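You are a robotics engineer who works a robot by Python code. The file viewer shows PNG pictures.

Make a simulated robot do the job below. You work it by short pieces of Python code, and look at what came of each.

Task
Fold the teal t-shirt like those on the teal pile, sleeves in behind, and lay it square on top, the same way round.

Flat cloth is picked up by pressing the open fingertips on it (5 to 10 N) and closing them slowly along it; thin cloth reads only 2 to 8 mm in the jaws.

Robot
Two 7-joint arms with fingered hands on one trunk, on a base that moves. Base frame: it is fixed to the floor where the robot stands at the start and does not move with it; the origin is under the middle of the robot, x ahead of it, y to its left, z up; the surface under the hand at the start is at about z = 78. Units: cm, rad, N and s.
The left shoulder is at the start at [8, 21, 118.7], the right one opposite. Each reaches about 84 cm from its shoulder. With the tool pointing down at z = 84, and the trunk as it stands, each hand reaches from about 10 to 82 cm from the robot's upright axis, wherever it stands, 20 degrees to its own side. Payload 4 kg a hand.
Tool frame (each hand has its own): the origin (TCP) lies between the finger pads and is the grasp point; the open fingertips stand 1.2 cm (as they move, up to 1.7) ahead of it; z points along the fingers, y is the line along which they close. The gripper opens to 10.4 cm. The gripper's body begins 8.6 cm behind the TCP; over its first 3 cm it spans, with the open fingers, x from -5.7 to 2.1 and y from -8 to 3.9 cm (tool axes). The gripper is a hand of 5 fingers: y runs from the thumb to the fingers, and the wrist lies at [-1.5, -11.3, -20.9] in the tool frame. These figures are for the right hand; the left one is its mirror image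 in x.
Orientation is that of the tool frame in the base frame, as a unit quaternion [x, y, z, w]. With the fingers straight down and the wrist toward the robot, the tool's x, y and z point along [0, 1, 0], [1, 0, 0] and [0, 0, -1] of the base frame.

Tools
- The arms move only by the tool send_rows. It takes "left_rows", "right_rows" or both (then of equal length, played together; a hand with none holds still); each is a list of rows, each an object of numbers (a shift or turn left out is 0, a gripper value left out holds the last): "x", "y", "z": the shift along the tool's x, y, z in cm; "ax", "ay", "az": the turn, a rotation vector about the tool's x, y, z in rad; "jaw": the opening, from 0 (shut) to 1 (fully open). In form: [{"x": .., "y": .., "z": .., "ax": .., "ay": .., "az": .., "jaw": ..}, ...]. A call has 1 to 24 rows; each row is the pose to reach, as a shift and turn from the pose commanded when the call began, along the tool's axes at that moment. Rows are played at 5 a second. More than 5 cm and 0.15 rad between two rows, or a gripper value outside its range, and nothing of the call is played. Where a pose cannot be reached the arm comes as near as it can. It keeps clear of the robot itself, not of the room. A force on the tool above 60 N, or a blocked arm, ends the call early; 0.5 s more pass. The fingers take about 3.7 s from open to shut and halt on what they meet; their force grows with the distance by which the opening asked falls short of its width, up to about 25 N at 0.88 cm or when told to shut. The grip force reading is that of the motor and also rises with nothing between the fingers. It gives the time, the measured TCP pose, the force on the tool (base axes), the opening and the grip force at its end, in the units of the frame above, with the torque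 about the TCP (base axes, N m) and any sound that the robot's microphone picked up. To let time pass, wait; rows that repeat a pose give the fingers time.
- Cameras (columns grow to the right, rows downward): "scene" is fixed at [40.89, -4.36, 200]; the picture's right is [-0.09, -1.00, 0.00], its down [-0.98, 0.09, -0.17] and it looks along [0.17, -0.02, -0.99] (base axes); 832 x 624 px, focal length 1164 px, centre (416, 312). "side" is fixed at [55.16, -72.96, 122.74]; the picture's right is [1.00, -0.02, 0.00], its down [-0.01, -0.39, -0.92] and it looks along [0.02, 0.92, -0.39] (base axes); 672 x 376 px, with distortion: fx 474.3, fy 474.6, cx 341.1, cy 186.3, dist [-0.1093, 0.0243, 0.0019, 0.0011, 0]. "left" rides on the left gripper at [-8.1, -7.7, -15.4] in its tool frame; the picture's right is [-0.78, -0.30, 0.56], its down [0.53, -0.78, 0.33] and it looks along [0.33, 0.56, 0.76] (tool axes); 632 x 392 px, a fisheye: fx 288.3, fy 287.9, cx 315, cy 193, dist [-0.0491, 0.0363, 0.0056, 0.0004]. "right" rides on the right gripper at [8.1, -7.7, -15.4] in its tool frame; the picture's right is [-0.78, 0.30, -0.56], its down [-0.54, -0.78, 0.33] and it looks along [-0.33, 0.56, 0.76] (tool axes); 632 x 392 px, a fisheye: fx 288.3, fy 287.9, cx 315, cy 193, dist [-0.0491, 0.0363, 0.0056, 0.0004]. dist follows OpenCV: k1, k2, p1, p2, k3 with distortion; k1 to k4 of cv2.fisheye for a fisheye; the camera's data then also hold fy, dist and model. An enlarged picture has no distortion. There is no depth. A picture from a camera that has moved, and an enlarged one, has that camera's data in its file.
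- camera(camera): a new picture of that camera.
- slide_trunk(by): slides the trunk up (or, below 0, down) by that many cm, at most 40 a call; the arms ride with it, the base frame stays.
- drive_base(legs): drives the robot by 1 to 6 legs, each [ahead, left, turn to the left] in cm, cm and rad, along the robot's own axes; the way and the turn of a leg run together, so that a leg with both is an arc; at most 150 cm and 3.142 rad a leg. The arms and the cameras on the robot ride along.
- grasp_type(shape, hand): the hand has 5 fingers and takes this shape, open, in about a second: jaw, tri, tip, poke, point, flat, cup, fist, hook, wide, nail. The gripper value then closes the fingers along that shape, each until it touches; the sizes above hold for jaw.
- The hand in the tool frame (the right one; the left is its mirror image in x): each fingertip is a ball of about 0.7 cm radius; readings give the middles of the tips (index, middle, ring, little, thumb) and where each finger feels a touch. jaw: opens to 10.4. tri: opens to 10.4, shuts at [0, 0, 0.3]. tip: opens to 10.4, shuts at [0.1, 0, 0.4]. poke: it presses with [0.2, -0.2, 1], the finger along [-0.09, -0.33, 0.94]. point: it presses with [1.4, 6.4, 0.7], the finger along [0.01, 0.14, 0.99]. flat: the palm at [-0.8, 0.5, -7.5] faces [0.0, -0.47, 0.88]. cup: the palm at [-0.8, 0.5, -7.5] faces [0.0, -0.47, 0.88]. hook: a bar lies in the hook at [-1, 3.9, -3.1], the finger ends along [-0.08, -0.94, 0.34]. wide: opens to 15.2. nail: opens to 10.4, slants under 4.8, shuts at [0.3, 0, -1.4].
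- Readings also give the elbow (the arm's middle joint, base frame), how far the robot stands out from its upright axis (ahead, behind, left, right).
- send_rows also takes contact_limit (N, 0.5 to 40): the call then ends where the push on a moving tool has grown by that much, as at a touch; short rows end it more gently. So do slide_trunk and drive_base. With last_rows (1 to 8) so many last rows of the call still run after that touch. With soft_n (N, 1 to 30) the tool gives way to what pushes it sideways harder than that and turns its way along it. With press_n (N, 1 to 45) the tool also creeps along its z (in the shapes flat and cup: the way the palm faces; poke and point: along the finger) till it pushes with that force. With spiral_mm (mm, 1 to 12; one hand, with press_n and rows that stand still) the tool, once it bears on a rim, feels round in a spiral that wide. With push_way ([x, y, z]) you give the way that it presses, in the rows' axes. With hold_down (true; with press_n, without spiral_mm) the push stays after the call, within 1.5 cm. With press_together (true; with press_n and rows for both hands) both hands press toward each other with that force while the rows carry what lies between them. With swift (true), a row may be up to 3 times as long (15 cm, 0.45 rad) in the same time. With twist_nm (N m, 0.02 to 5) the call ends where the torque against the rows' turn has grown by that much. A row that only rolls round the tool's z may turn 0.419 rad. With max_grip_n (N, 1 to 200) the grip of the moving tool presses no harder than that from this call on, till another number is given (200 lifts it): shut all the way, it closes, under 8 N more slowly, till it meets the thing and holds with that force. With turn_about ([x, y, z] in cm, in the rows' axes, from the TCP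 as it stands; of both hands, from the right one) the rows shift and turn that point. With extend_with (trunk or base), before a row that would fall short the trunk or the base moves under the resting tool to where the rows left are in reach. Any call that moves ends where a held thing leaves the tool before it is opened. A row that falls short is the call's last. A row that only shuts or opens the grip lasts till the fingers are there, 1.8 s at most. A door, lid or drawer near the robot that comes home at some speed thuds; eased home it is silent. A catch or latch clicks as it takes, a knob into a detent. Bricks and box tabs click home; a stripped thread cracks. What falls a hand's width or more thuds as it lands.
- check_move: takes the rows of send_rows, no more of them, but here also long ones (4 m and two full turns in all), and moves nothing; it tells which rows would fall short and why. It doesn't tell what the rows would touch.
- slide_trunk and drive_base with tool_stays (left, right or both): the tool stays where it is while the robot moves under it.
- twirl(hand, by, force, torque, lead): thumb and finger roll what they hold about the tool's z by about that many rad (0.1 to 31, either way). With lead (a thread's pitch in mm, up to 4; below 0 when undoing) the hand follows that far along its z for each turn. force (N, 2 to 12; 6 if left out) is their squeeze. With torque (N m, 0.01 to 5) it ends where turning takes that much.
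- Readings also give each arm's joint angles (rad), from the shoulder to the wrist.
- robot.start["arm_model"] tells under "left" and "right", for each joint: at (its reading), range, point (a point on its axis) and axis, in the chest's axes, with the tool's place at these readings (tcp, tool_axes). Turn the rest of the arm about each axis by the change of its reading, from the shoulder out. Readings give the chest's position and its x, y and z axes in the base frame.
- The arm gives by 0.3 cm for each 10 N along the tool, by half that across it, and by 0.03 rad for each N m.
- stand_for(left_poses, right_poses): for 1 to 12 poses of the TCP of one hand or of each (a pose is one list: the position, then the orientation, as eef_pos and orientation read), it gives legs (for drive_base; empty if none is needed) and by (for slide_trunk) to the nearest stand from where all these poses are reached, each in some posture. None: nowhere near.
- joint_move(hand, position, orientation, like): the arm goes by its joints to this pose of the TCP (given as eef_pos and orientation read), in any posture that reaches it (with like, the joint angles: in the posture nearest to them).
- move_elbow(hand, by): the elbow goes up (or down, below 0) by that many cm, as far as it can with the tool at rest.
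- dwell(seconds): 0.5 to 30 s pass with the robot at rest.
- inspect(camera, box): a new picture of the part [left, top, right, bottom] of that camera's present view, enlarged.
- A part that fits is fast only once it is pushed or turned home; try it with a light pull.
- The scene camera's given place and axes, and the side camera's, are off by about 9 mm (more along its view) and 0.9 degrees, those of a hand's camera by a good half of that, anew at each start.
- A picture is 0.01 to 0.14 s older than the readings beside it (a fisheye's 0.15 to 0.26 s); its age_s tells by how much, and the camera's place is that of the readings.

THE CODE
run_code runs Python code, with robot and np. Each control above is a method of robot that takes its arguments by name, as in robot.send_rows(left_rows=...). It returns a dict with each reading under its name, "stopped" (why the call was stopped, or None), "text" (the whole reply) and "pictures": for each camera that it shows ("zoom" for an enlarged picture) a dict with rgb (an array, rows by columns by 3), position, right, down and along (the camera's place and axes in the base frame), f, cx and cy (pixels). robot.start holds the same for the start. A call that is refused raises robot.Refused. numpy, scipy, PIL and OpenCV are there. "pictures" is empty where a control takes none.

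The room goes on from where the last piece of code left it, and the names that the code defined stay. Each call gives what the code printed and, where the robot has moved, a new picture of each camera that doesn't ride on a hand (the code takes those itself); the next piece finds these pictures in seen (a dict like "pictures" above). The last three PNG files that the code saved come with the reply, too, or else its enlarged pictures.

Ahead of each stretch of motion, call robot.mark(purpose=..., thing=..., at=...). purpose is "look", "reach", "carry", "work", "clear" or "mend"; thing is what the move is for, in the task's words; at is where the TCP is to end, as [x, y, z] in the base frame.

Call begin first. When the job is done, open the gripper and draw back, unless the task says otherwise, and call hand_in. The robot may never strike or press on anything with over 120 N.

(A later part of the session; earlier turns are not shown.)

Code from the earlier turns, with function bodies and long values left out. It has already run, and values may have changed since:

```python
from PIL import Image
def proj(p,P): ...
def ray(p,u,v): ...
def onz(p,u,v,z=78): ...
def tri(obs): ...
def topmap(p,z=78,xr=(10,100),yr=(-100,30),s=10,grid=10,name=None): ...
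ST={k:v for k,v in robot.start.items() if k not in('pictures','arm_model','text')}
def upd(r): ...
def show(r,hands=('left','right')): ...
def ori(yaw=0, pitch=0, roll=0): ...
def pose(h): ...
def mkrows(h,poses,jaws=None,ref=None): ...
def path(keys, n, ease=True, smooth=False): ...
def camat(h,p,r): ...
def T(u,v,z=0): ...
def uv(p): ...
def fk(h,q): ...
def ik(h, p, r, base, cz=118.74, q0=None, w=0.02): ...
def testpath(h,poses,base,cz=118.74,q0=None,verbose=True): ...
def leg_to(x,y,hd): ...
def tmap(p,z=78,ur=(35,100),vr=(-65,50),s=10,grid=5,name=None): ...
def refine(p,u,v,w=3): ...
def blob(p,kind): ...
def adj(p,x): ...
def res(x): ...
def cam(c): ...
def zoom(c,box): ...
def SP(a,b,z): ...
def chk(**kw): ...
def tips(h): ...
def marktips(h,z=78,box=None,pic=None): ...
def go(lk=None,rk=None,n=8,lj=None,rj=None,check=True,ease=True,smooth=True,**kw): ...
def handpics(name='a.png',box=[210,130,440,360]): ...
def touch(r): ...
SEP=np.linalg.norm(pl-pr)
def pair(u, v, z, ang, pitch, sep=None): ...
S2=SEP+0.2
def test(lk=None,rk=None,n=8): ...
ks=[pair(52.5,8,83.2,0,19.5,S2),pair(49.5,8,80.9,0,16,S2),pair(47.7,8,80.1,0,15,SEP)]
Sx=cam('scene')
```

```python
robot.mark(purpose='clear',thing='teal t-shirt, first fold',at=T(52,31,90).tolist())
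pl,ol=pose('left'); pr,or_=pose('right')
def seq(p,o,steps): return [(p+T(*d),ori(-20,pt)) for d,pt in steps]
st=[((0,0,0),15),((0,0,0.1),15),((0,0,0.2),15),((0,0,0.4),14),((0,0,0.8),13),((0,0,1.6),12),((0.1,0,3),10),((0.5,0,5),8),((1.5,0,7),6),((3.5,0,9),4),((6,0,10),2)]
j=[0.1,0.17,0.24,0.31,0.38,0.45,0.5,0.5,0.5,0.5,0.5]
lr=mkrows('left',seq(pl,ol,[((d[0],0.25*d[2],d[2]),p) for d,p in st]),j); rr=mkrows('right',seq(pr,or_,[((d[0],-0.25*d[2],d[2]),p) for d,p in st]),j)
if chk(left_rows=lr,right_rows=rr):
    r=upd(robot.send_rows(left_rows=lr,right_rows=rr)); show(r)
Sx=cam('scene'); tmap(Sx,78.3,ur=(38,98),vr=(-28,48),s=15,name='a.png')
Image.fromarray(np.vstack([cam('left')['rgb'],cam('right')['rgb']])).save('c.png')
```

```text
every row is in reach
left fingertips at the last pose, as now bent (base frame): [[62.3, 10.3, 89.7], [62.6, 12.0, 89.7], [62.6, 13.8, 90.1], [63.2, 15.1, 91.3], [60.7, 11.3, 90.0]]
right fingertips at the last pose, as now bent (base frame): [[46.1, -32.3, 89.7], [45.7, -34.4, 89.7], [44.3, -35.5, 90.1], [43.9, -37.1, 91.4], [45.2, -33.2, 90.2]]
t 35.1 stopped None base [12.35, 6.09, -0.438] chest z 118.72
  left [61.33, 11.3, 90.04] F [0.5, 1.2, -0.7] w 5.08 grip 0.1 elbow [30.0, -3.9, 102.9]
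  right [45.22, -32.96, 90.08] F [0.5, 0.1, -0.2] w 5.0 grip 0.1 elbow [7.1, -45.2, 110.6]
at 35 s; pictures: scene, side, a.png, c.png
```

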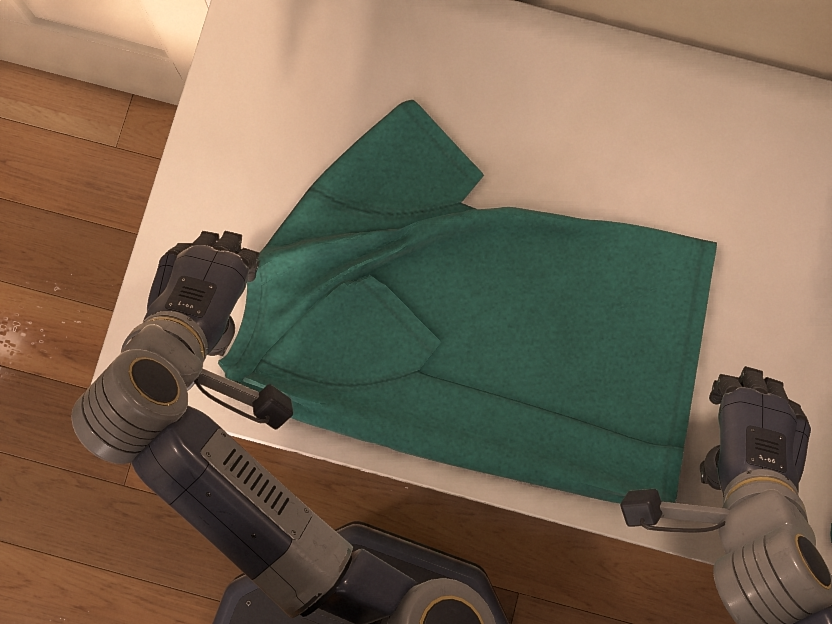

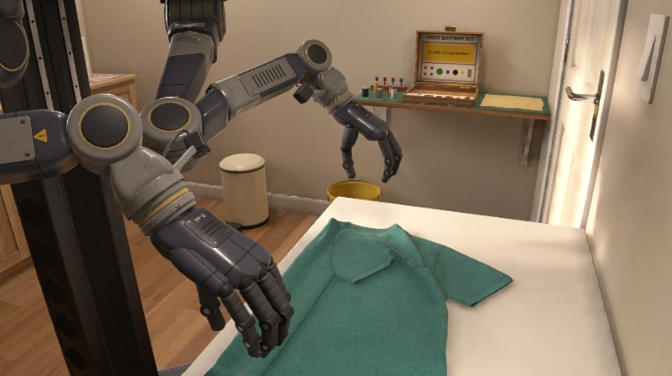

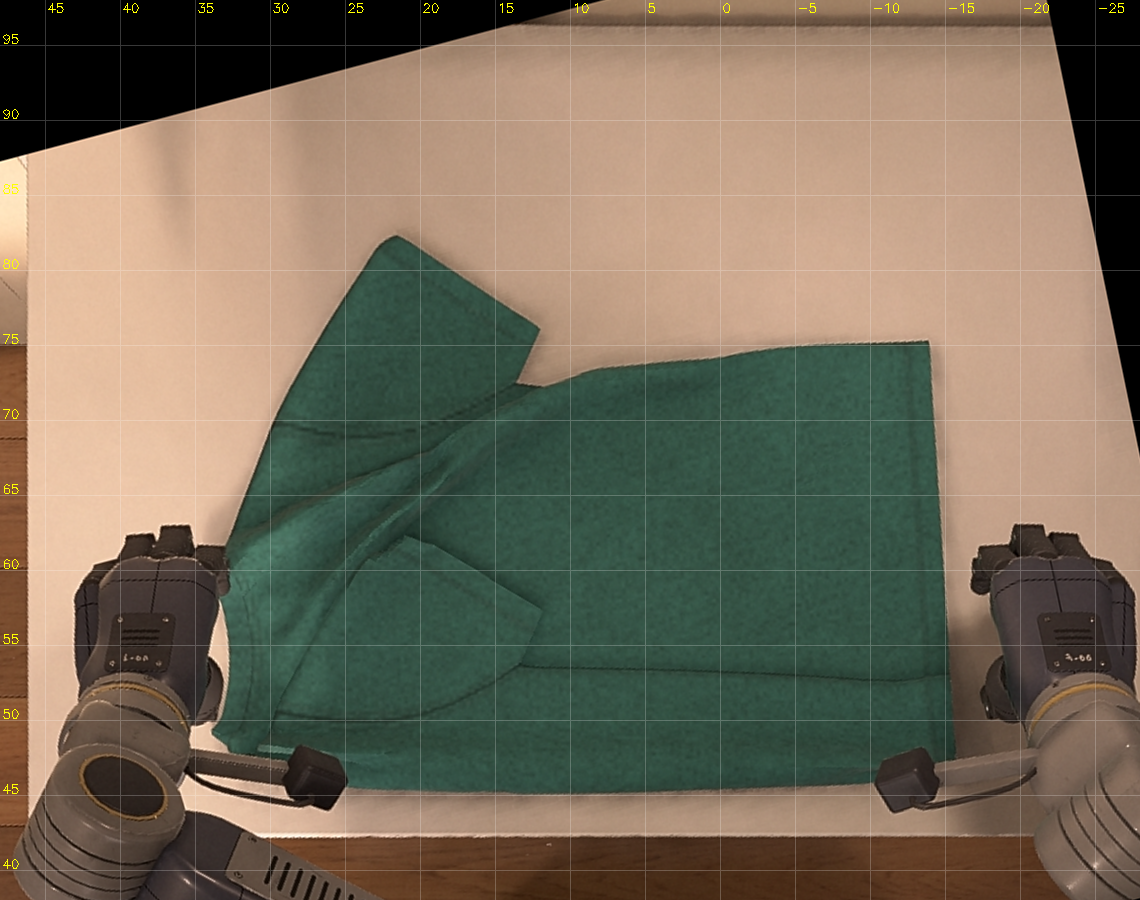

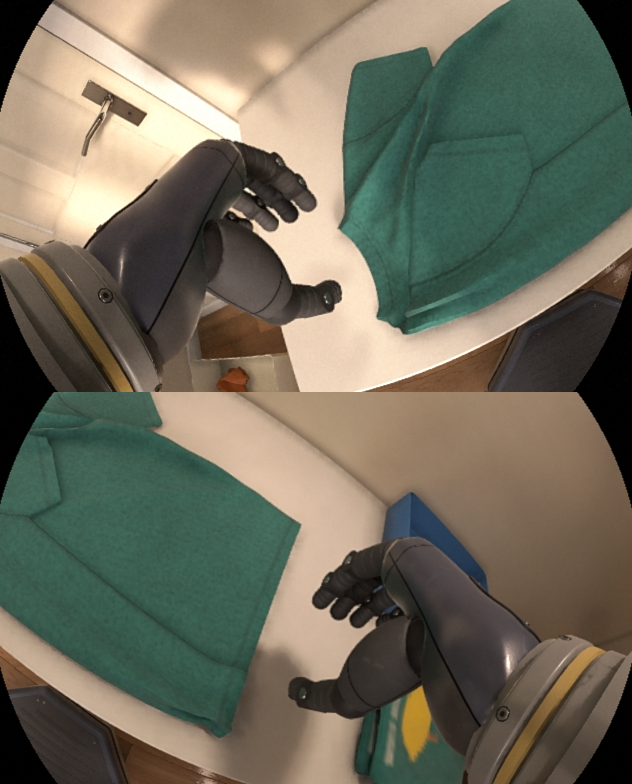

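```python
Image.fromarray(np.hstack([zoom('left',[320,150,530,360])['rgb'],zoom('right',[140,210,310,380])['rgb']])).save('a.png')
Image.fromarray(zoom('side',[290,190,530,340])['rgb']).save('b.png')
Lx,Rx=cam('left'),cam('right')
Image.fromarray(np.hstack([tmap(Lx,78.6,ur=(40,88),vr=(5,42),s=15),tmap(Rx,78.6,ur=(40,88),vr=(-22,15),s=15)])).save('c.png')
```

```text
at 35 s; pictures: a.png, b.png, c.png
```

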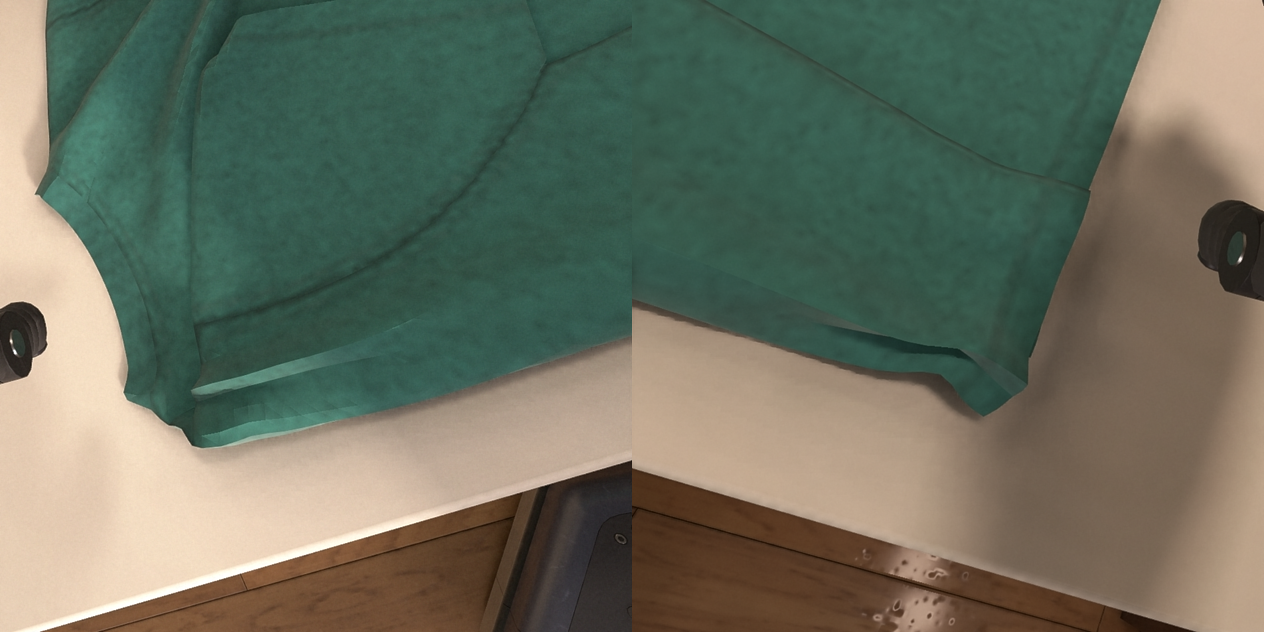

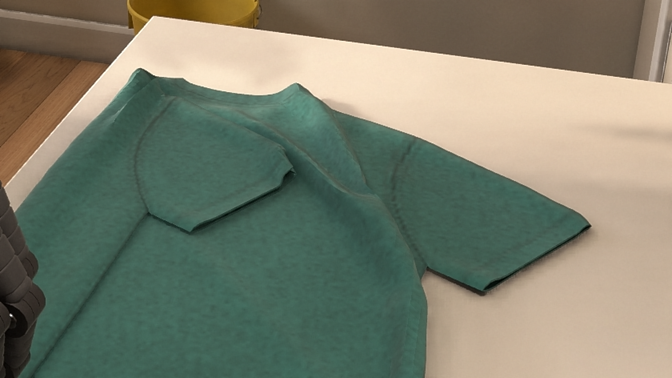

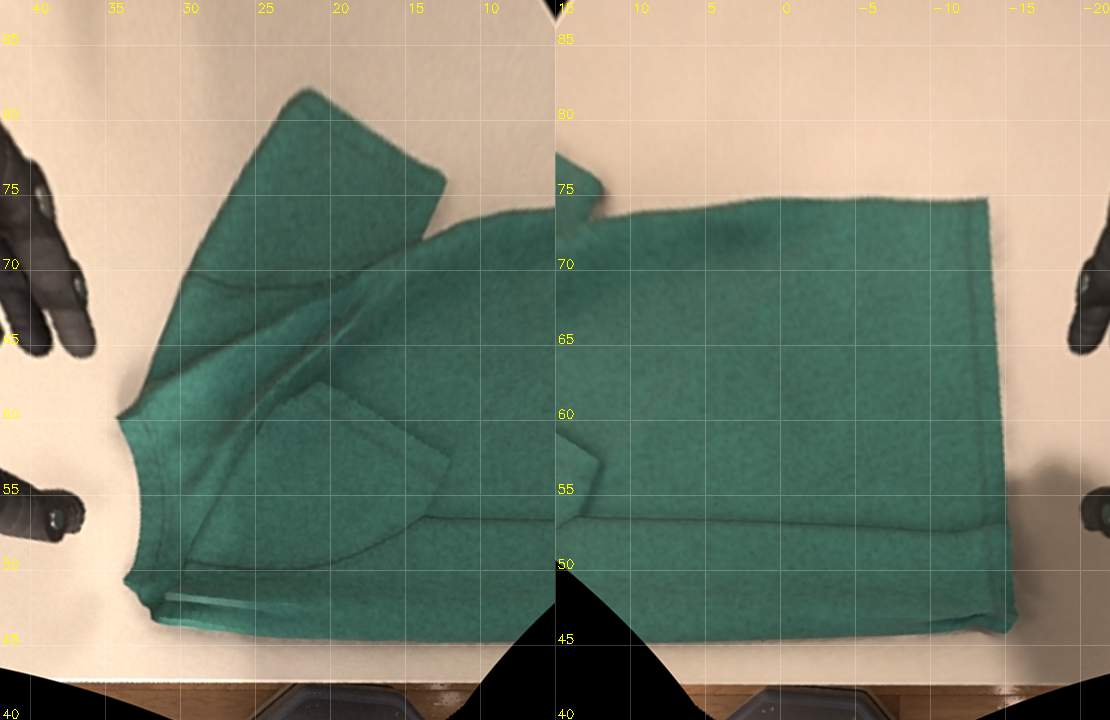

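```python
Sx=cam('scene')
hc=uv(onz(Sx,717,241.5,78.1)); sc=uv(onz(Sx,412,99.5,78.2)); print(hc,sc)
def TO(yaw=0,pitch=0,roll=0): return ori(-20+yaw,pitch,roll)
def dirv(yaw): return np.array([np.cos(np.radians(yaw)),np.sin(np.radians(yaw))])
JW=0.33; half=(JW*10.36+1.45)/2
yR=-35; yL=6
fR=hc[:2]+np.array([-1.0,1.25]); pR=fR-half*dirv(yR)+0.25*dirv(yR+90)
fL=sc[:2]+np.array([-1.5,-0.35]); pL=fL-half*dirv(yL)-0.25*dirv(yL+90)
print(pL,pR)
robot.mark(purpose='reach',thing='teal t-shirt, far sleeve tip and far hem corner',at=T(*pL,79.3).tolist())
r=go([(T(72,25,88),TO(yL*.7)),(T(*pL,81.3),TO(yL))],[(T(68,-12,87.5),TO(yR*.8)),(T(*pR,81.3),TO(yR))],n=12,lj=JW,rj=JW)
Image.fromarray(np.hstack([marktips('left',box=[230,150,420,340]),marktips('right',box=[230,150,420,340])])).save('a.png')
```

```text
[ 75.44521088 -13.95850661  78.1       ] [82.34290463 21.68477098 78.2       ]
[78.44797264 20.83167641] [ 72.59446125 -11.10740412]
t 38.6 stopped None base [12.35, 6.09, -0.438] chest z 118.74
  left [80.68, -7.36, 81.34] F [1.7, 1.5, -1.8] w 3.38 grip 0.2 elbow [39.9, -2.7, 105.4]
  right [64.28, -35.32, 81.31] F [0.3, 1.4, -1.1] w 3.48 grip 0.0 elbow [28.6, -37.5, 106.8]
at 39 s; pictures: scene, side, a.png
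```

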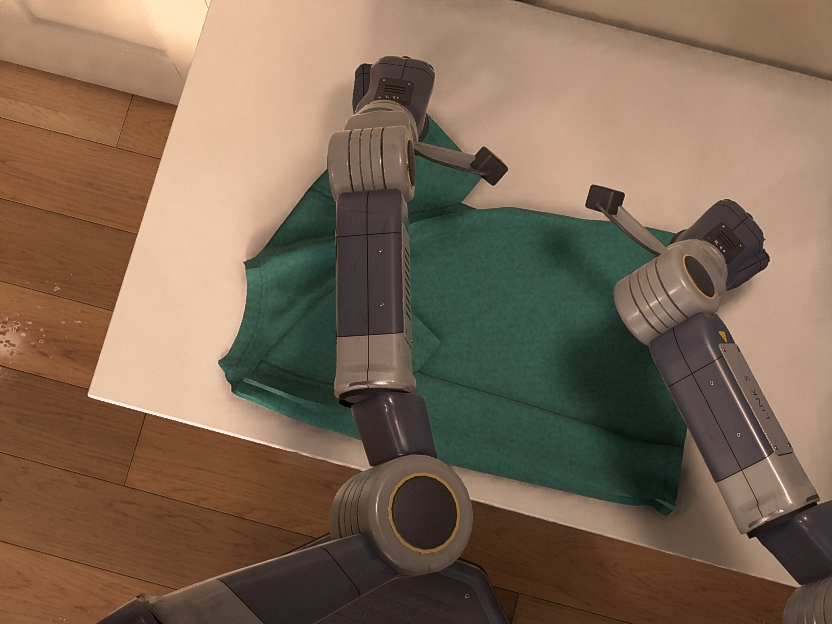

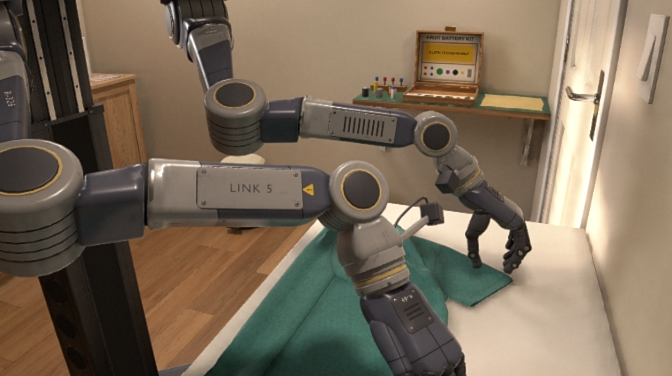

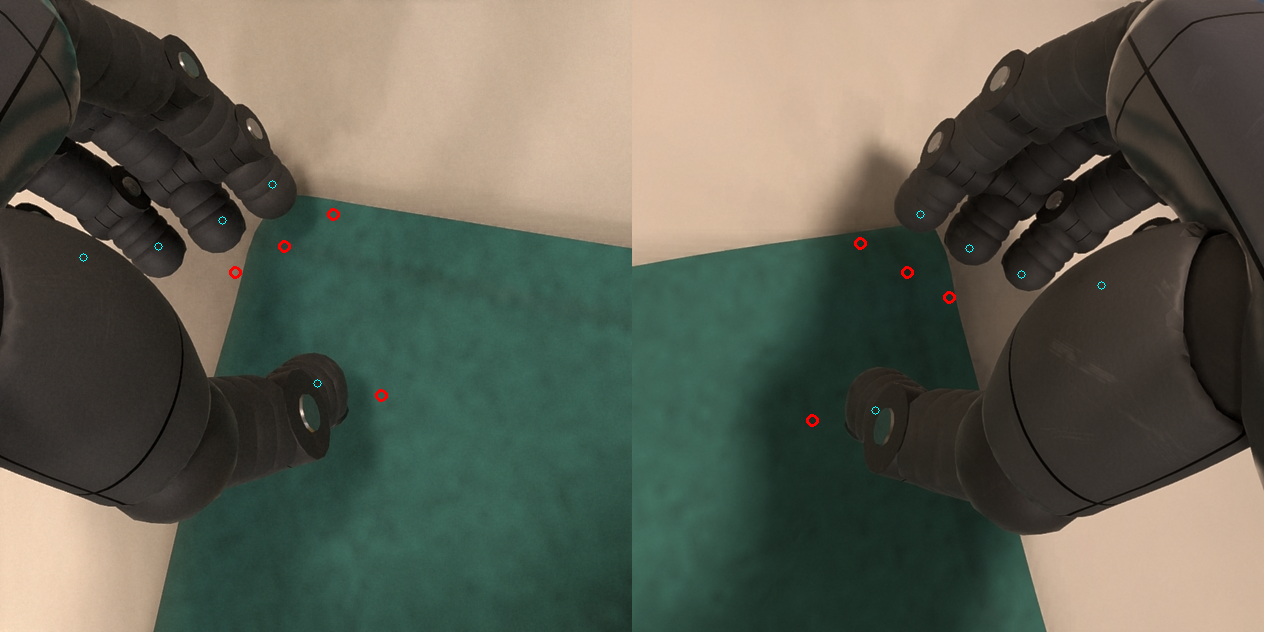

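```python
pR2=pR+np.array([0.0,-0.3])
r=go([(T(*pL,79.6),TO(yL))],[(T(*pR2,79.6),TO(yR))],n=3)
js=[JW]*5+[0.285,0.24,0.195,0.15,0.105,0,0,0,0]
ys=[0]*5+[-0.23,-0.46,-0.7,-0.93,-1.16,-1.4,-1.5,-1.5,-1.5]
r=upd(robot.send_rows(left_rows=[{'jaw':j} for j in js],right_rows=[{'jaw':j,'y':y} for j,y in zip(js,ys)],press_n=7)); show(r); print(r['left_fingertips'],r['right_fingertips'])
handpics()
Sx=cam('scene'); tmap(Sx,78.3,ur=(38,98),vr=(-28,48),s=15,name='b.png');
```

```text
t 39.6 stopped None base [12.35, 6.09, -0.438] chest z 118.74
  left [80.85, -7.27, 79.58] F [0.7, 2.1, 1.3] w 3.38 grip 0.0 elbow [40.2, -2.2, 104.7]
  right [64.38, -35.52, 79.55] F [-0.3, 0.2, -0.4] w 3.48 grip 0.0 elbow [28.6, -37.0, 106.0]
t 42.9 stopped None base [12.35, 6.08, -0.438] chest z 118.75
  left [80.91, -7.38, 79.26] F [0.1, 0.1, 10.6] w 0.48 grip 24.8 elbow [40.3, -2.0, 104.4]
  right [63.64, -34.32, 79.21] F [3.2, 2.7, 7.7] w 0.52 grip 24.3 elbow [28.3, -36.9, 105.4]
[[-0.4, 0.9, 0.29], [1.14, 0.51, 0.2], [2.83, 0.4, 0.0], [4.26, 0.53, -1.19], [-0.01, 0.41, -0.28]] [[0.32, 1.12, 0.31], [-1.11, 0.53, 0.05], [-2.74, 0.52, 0.11], [-4.29, 0.75, -1.26], [0.03, 0.38, -0.31]]
at 44 s; pictures: scene, side, a.png, b.png
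```

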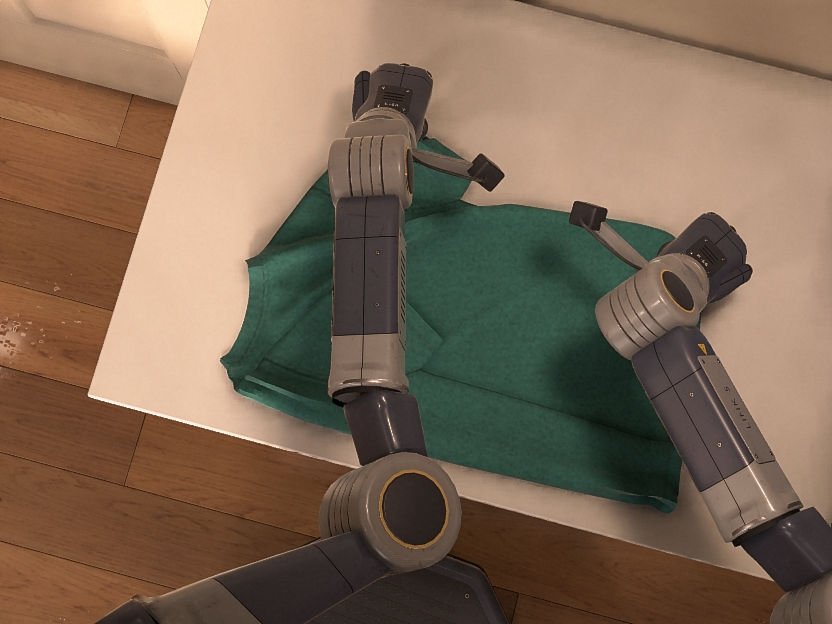

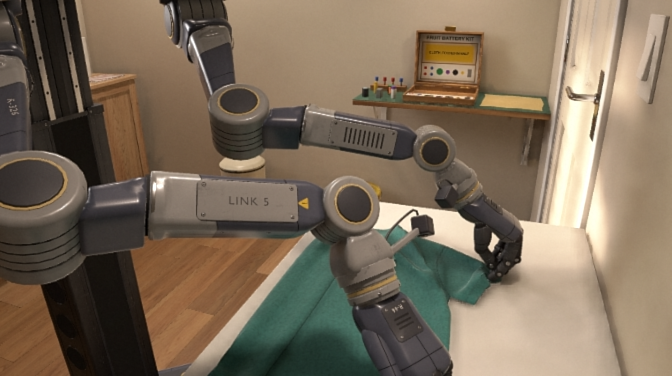

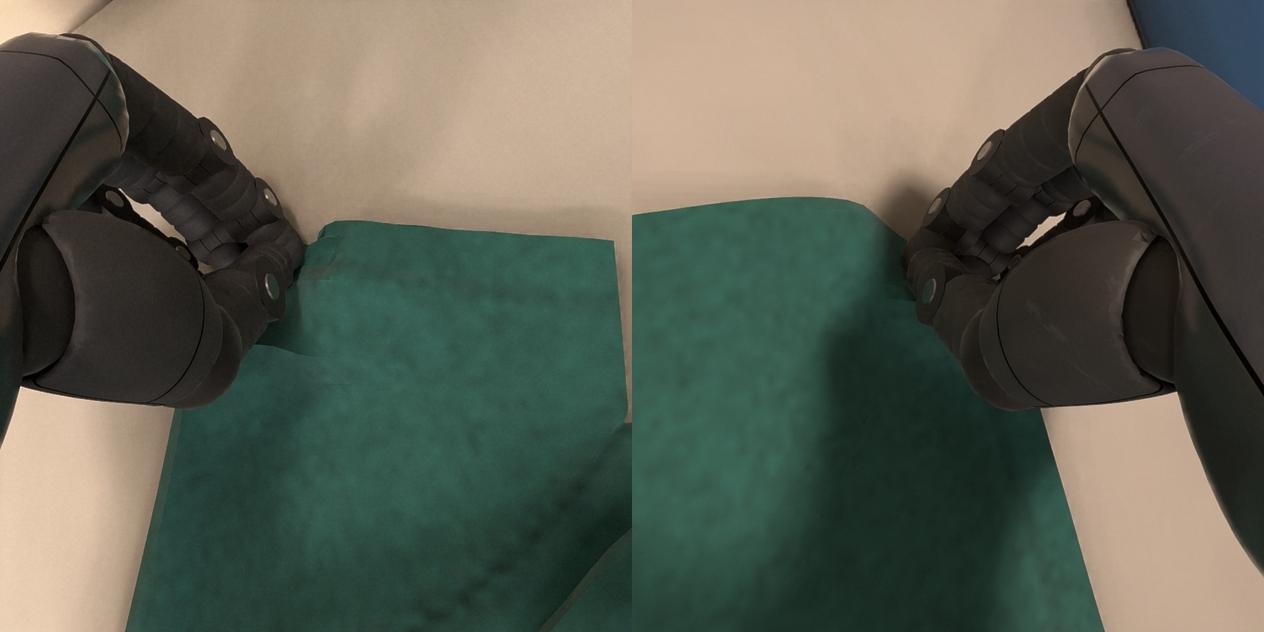

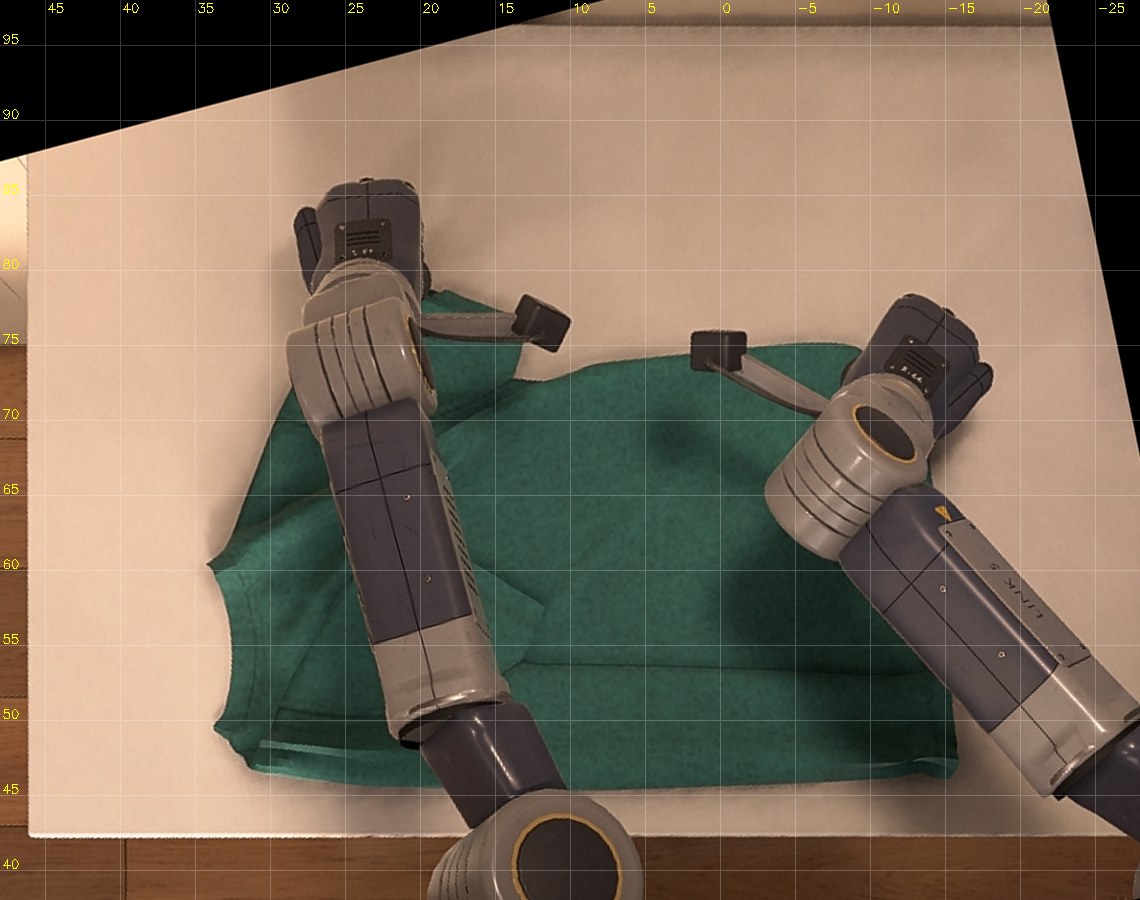

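```python
robot.mark(purpose='work',thing='teal t-shirt: fold the far side and sleeve in',at=T(80,22.5,82).tolist())
a=uv(pose('left')[0]);b=uv(pose('right')[0]); print(a,b)
r=go([(T(a[0]+0.3,a[1]+0.3,80.3),TO(yL)),(T(a[0]+1.5,a[1]+1.6,81.8),TO(yL))],[(T(b[0],b[1],80.3),TO(yR)),(T(b[0]-0.3,b[1],81.8),TO(yR))],n=6)
print(r['left_fingertips'],r['right_fingertips'])
handpics()
```

```text
[78.55463861 20.73791826 79.26      ] [ 71.54016971 -10.48408882  79.21      ]
t 45.1 stopped stopped in row 1 (left hand): the held thing left the tool; the commanded pose is now the measured one base [12.35, 6.08, -0.438] chest z 118.72
  left [81.0, -7.17, 79.09] F [1.1, 0.1, 1.0] w 0.0 grip 24.9 elbow [40.3, -1.9, 104.4]
  right [63.61, -34.31, 79.28] F [0.9, 1.2, -1.2] w 0.48 grip 24.7 elbow [28.2, -37.0, 105.4]
[[-0.64, -0.15, 0.12], [1.07, 0.29, 0.13], [2.78, 0.08, 0.05], [4.33, 0.3, -1.33], [-0.02, 1.41, -0.68]] [[0.1, 1.13, 0.43], [-1.14, 0.37, 0.2], [-2.72, 0.43, -0.01], [-4.29, 0.6, -1.19], [0.03, 0.38, -0.31]]
at 45 s; pictures: scene, side, a.png
```

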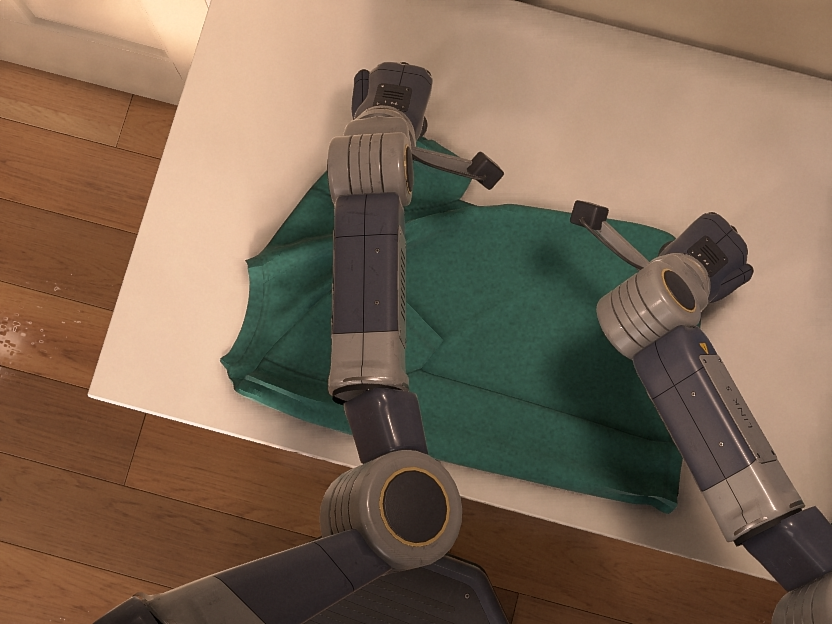

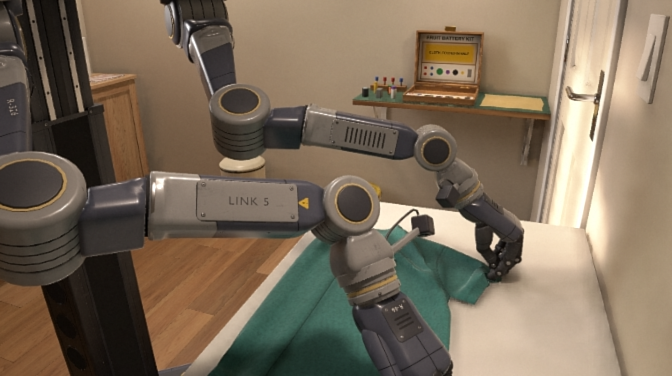

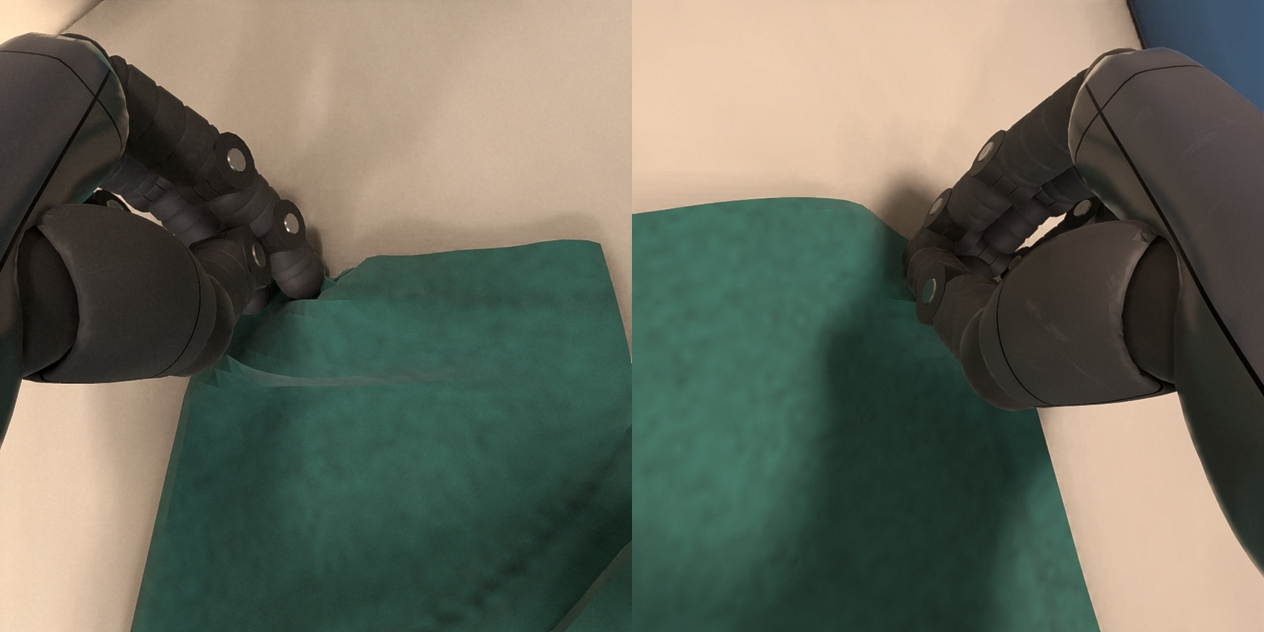

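```python
print(r['text'])
robot.mark(purpose='mend',thing='teal t-shirt, far sleeve tip and far hem corner',at=T(77.5,20.7,81.3).tolist())
a=uv(pose('left')[0]);b=uv(pose('right')[0])
JW=0.5
js=[None,None,0.1,0.2,0.3,0.4,0.5,0.5,0.5]
lp=path([pose('left'),(T(a[0],a[1],80.8),TO(yL,1)),(T(a[0]-0.8,a[1],81.6),TO(yL,3))],9,smooth=True)
rp=path([pose('right'),(T(b[0],b[1],80.8),TO(yR,1)),(T(b[0]+0.2,b[1]-0.3,81.6),TO(yR,3))],9,smooth=True)
r=upd(robot.send_rows(left_rows=mkrows('left',lp,js),right_rows=mkrows('right',rp,js))); show(r)
Image.fromarray(np.hstack([marktips('left',box=[230,150,420,340]),marktips('right',box=[230,150,420,340])])).save('a.png'); print(r['left_fingertips'],r['right_fingertips'])
```

```text
t: 45.1
left_eef_pos: [81.0, -7.17, 79.09]
left_orientation: [0.788, 0.616, -0.001, 0.001]
left_wrist_force: [1.1, 0.1, 1.0]
left_torque: [-0.07, 0.16, -0.06]
left_gripper_width: 0.0
left_finger_force: 24.9
left_shape: jaw
left_fingertips: [[-0.64, -0.15, 0.12], [1.07, 0.29, 0.13], [2.78, 0.08, 0.05], [4.33, 0.3, -1.33], [-0.02, 1.41, -0.68]]
left_joint angles: [-0.593, 1.082, 1.419, 0.937, -0.948, -0.763, -0.227]
left_elbow: [40.3, -1.9, 104.4]
right_eef_pos: [63.61, -34.31, 79.28]
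right_orientation: [0.953, 0.302, 0.001, 0.004]
right_wrist_force: [0.9, 1.2, -1.2]
right_torque: [-0.4, 0.0, 0.03]
right_gripper_width: 0.48
right_finger_force: 24.7
right_shape: jaw
right_fingertips: [[0.1, 1.13, 0.43], [-1.14, 0.37, 0.2], [-2.72, 0.43, -0.01], [-4.29, 0.6, -1.19], [0.03, 0.38, -0.31]]
right_joint angles: [0.356, 1.114, -1.56, 1.086, 0.487, -1.244, 1.473]
right_elbow: [28.2, -37.0, 105.4]
left joints allow a turn about the tool's z of: [1.222, -1.047]
right joints allow a turn about the tool's z of: [1.047, -2.094]
trunk travel left (down, up): [-56.2, 27.8]
robot x, y, heading: [12.35, 6.08, -0.438]
stands out: [72.0, 27.0, 30.0, 39.0]
chest position: [12.63, 5.76, 118.72]
chest axes: [[0.9069, -0.4213, -0.0031], [0.4213, 0.9069, 0.0006], [0.0026, -0.0018, 1.0]]
stopped in row 1 (left hand): the held thing left the tool; the commanded pose is now the measured one
t 47.6 stopped None base [12.35, 6.09, -0.438] chest z 118.73
  left [80.24, -6.81, 81.59] F [2.4, 0.6, 0.8] w 5.08 grip 0.0 elbow [38.2, -2.8, 104.2]
  right [63.7, -34.64, 81.57] F [0.4, 1.4, -2.3] w 5.12 grip 0.0 elbow [27.9, -37.6, 106.0]
[[-0.6, 3.36, 0.36], [1.14, 3.31, 0.4], [2.79, 3.34, 0.07], [4.3, 3.5, -1.33], [0.03, -3.35, 0.22]] [[0.58, 3.25, 0.37], [-1.1, 3.25, 0.38], [-2.62, 3.37, 0.03], [-4.35, 3.52, -1.3], [-0.04, -3.44, 0.28]]
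at 48 s; pictures: scene, side, a.png
```

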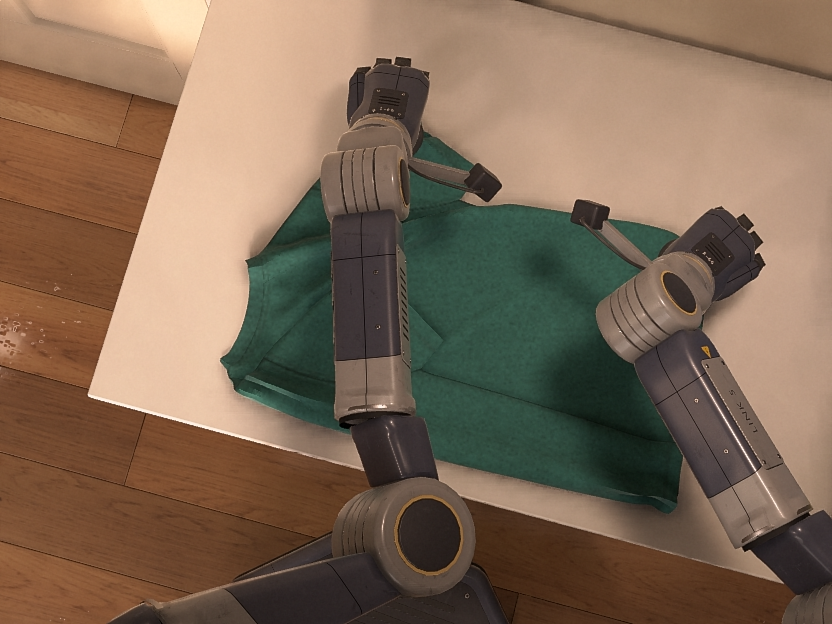

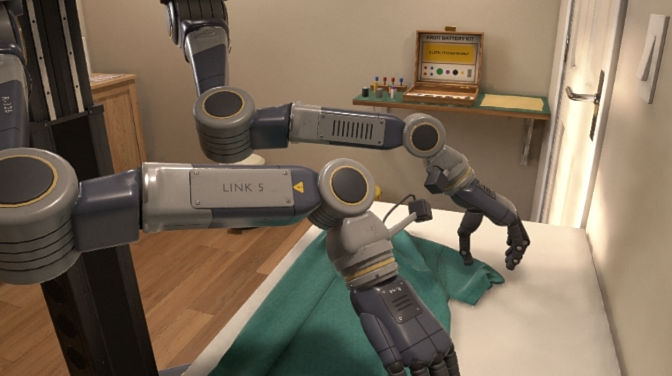

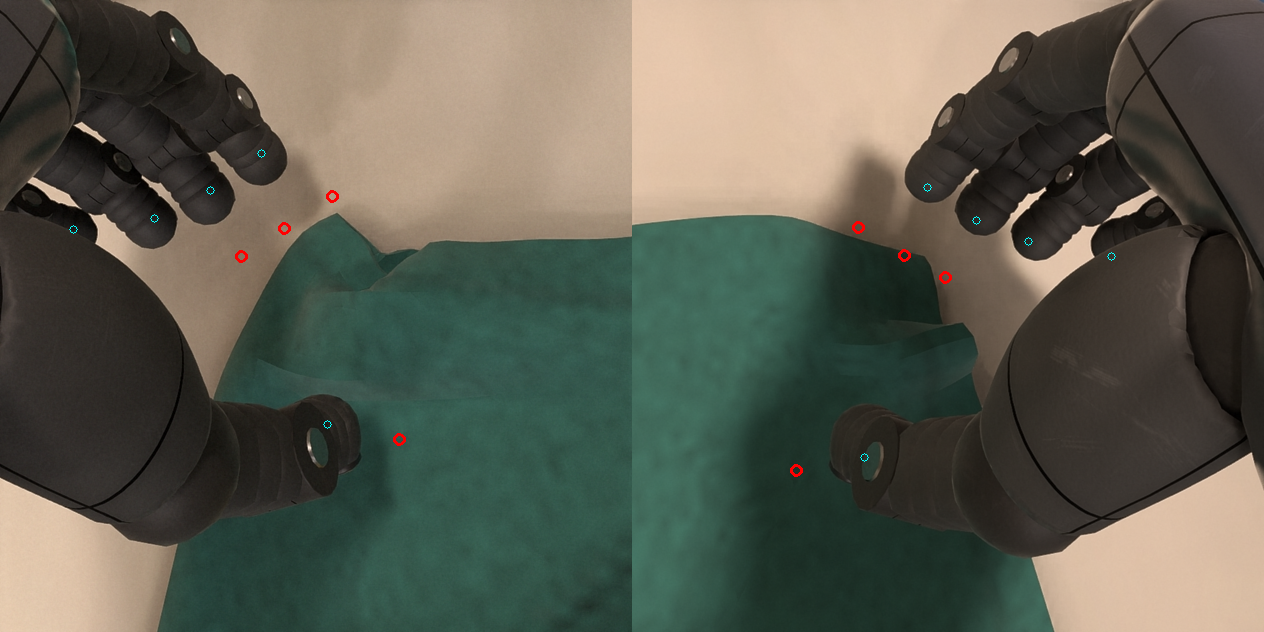

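```python
a=uv(pose('left')[0]);b=uv(pose('right')[0]); print(a,b)
pL=a[:2]-1.2*dirv(yL); pR=b[:2]-0.8*dirv(yR)
JW=0.42
robot.mark(purpose='mend',thing='teal t-shirt, far sleeve tip and far hem corner',at=T(*pL,79.3).tolist())
r=go([(T(*pL,80.8),TO(yL,3)),(T(*pL,79.65),TO(yL,3))],[(T(*pR,80.8),TO(yR,3)),(T(*pR,79.65),TO(yR,3))],n=5,lj=[JW]*5,rj=[JW]*5)
rows=[{}]*7
r=upd(robot.send_rows(left_rows=rows,right_rows=rows,press_n=6)); show(r); print(r['left_fingertips'],r['right_fingertips'])
rows=[{'jaw':float(j)} for j in np.linspace(JW,0.14,8)[1:]]
r=upd(robot.send_rows(left_rows=rows,right_rows=rows,press_n=6)); show(r); print(r['left_fingertips'],r['right_fingertips'])
handpics(box=[240,160,400,320])
```

```text
[77.73009307 21.04438955 81.59      ] [ 71.70599771 -10.76426925  81.57      ]
t 49.0 stopped None base [12.35, 6.09, -0.438] chest z 118.73
  left [79.07, -6.51, 79.61] F [1.4, 0.7, -0.1] w 4.28 grip 0.1 elbow [37.2, -2.4, 103.0]
  right [63.26, -33.92, 79.6] F [1.2, -0.3, 0.9] w 4.4 grip 0.1 elbow [27.7, -37.1, 105.0]
t 50.8 stopped None base [12.35, 6.09, -0.438] chest z 118.73
  left [79.12, -6.6, 79.44] F [1.3, 0.3, 4.9] w 4.42 grip 0.0 elbow [37.4, -2.3, 102.89]
  right [63.27, -34.01, 79.44] F [1.5, 1.0, 5.9] w 4.4 grip 0.1 elbow [27.7, -37.0, 104.8]
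[[-0.65, 2.91, 0.44], [1.11, 2.86, 0.37], [2.74, 3.04, 0.01], [4.28, 3.21, -1.35], [0.0, -2.93, 0.23]] [[0.54, 2.86, 0.39], [-1.07, 2.92, 0.35], [-2.74, 3.02, 0.06], [-4.28, 3.22, -1.35], [-0.04, -2.88, 0.29]]
t 55.3 stopped None base [12.35, 6.08, -0.438] chest z 118.73
  left [79.27, -6.6, 79.17] F [3.9, 2.0, 6.2] w 1.42 grip 2.2 elbow [37.4, -2.1, 102.7]
  right [63.34, -34.04, 79.11] F [0.8, 0.3, 7.2] w 1.44 grip 4.4 elbow [27.9, -36.8, 104.7]
[[-0.61, 1.34, 0.29], [1.17, 1.49, 0.3], [2.79, 1.18, -0.02], [4.29, 1.3, -1.25], [-0.04, -0.45, 0.09]] [[0.62, 1.08, 0.29], [-1.12, 1.36, 0.26], [-2.67, 1.15, -0.03], [-4.28, 1.28, -1.2], [0.05, -0.43, 0.05]]
at 55 s; pictures: scene, side, a.png
```

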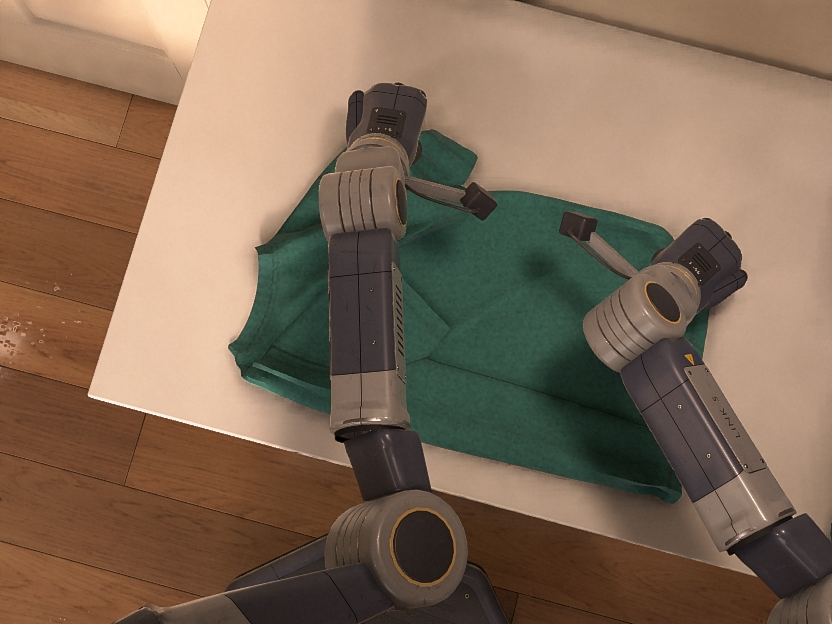

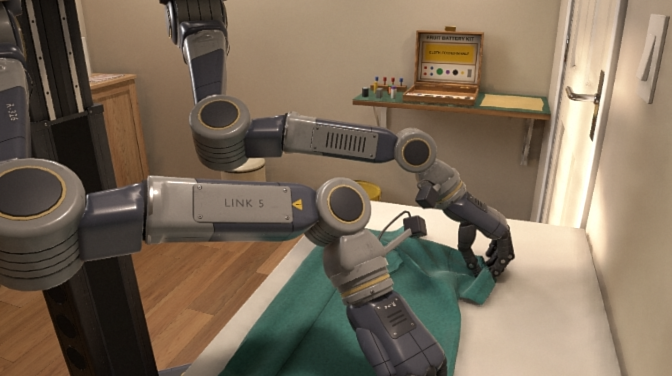

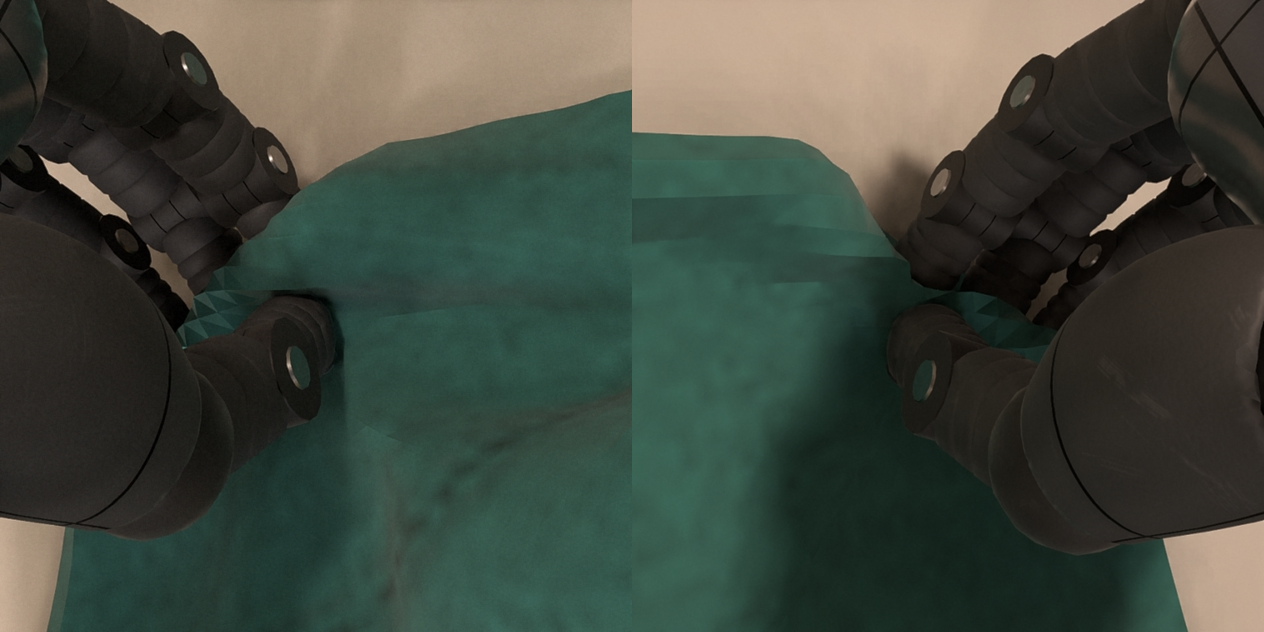

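```python
rows=[{'jaw':0.0}]*2
r=upd(robot.send_rows(left_rows=rows,right_rows=rows,press_n=3,max_grip_n=12)); show(r); print(r['left_fingertips'],r['right_fingertips'])
a=uv(pose('left')[0]);b=uv(pose('right')[0]); print(a,b)
robot.mark(purpose='work',thing='teal t-shirt: fold the far side and sleeve in',at=T(a[0]+1,a[1]+1.5,82).tolist())
r=go([(T(a[0]+0.2,a[1]+0.2,80.3),TO(yL,3)),(T(a[0]+1,a[1]+1.5,82),TO(yL,3))],[(T(b[0],b[1],80.3),TO(yR,3)),(T(b[0]-0.5,b[1],81.8),TO(yR,3))],n=6)
print(r['left_fingertips'],r['right_fingertips'])
handpics()
Sx=cam('scene'); tmap(Sx,78.3,ur=(38,98),vr=(-28,48),s=15,name='b.png');
```

```text
t 56.4 stopped None base [12.35, 6.09, -0.438] chest z 118.72
  left [79.21, -6.6, 79.2] F [2.3, 2.4, 4.2] w 0.96 grip 12.1 elbow [37.3, -2.2, 102.7]
  right [63.29, -33.96, 79.19] F [2.1, 1.5, 2.4] w 0.94 grip 12.2 elbow [27.8, -36.8, 104.7]
[[-0.59, 1.23, 0.33], [1.14, 1.18, 0.3], [2.8, 0.97, 0.05], [4.31, 1.08, -1.21], [-0.07, -0.27, 0.14]] [[0.5, 1.03, 0.27], [-1.12, 1.13, 0.31], [-2.67, 0.84, 0.04], [-4.33, 1.03, -1.23], [0.05, -0.43, 0.05]]
[76.69038544 20.88944426 79.2       ] [ 71.08815004 -10.26550653  79.19      ]
t 58.4 stopped None base [12.35, 6.09, -0.438] chest z 118.73
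  left [80.59, -5.53, 81.72] F [1.5, 0.2, -2.1] w 0.76 grip 12.0 elbow [38.8, -2.3, 103.8]
  right [62.84, -33.82, 81.67] F [2.0, 1.9, -3.3] w 0.9 grip 12.4 elbow [27.5, -37.5, 105.3]
[[-0.6, 1.08, 0.42], [1.06, 1.03, 0.19], [2.8, 0.88, 0.05], [4.32, 0.93, -1.2], [-0.07, -0.27, 0.14]] [[0.5, 1.03, 0.27], [-1.12, 1.13, 0.31], [-2.72, 0.71, -0.04], [-4.3, 0.93, -1.15], [0.05, -0.43, 0.05]]
at 59 s; pictures: scene, side, a.png, b.png
```

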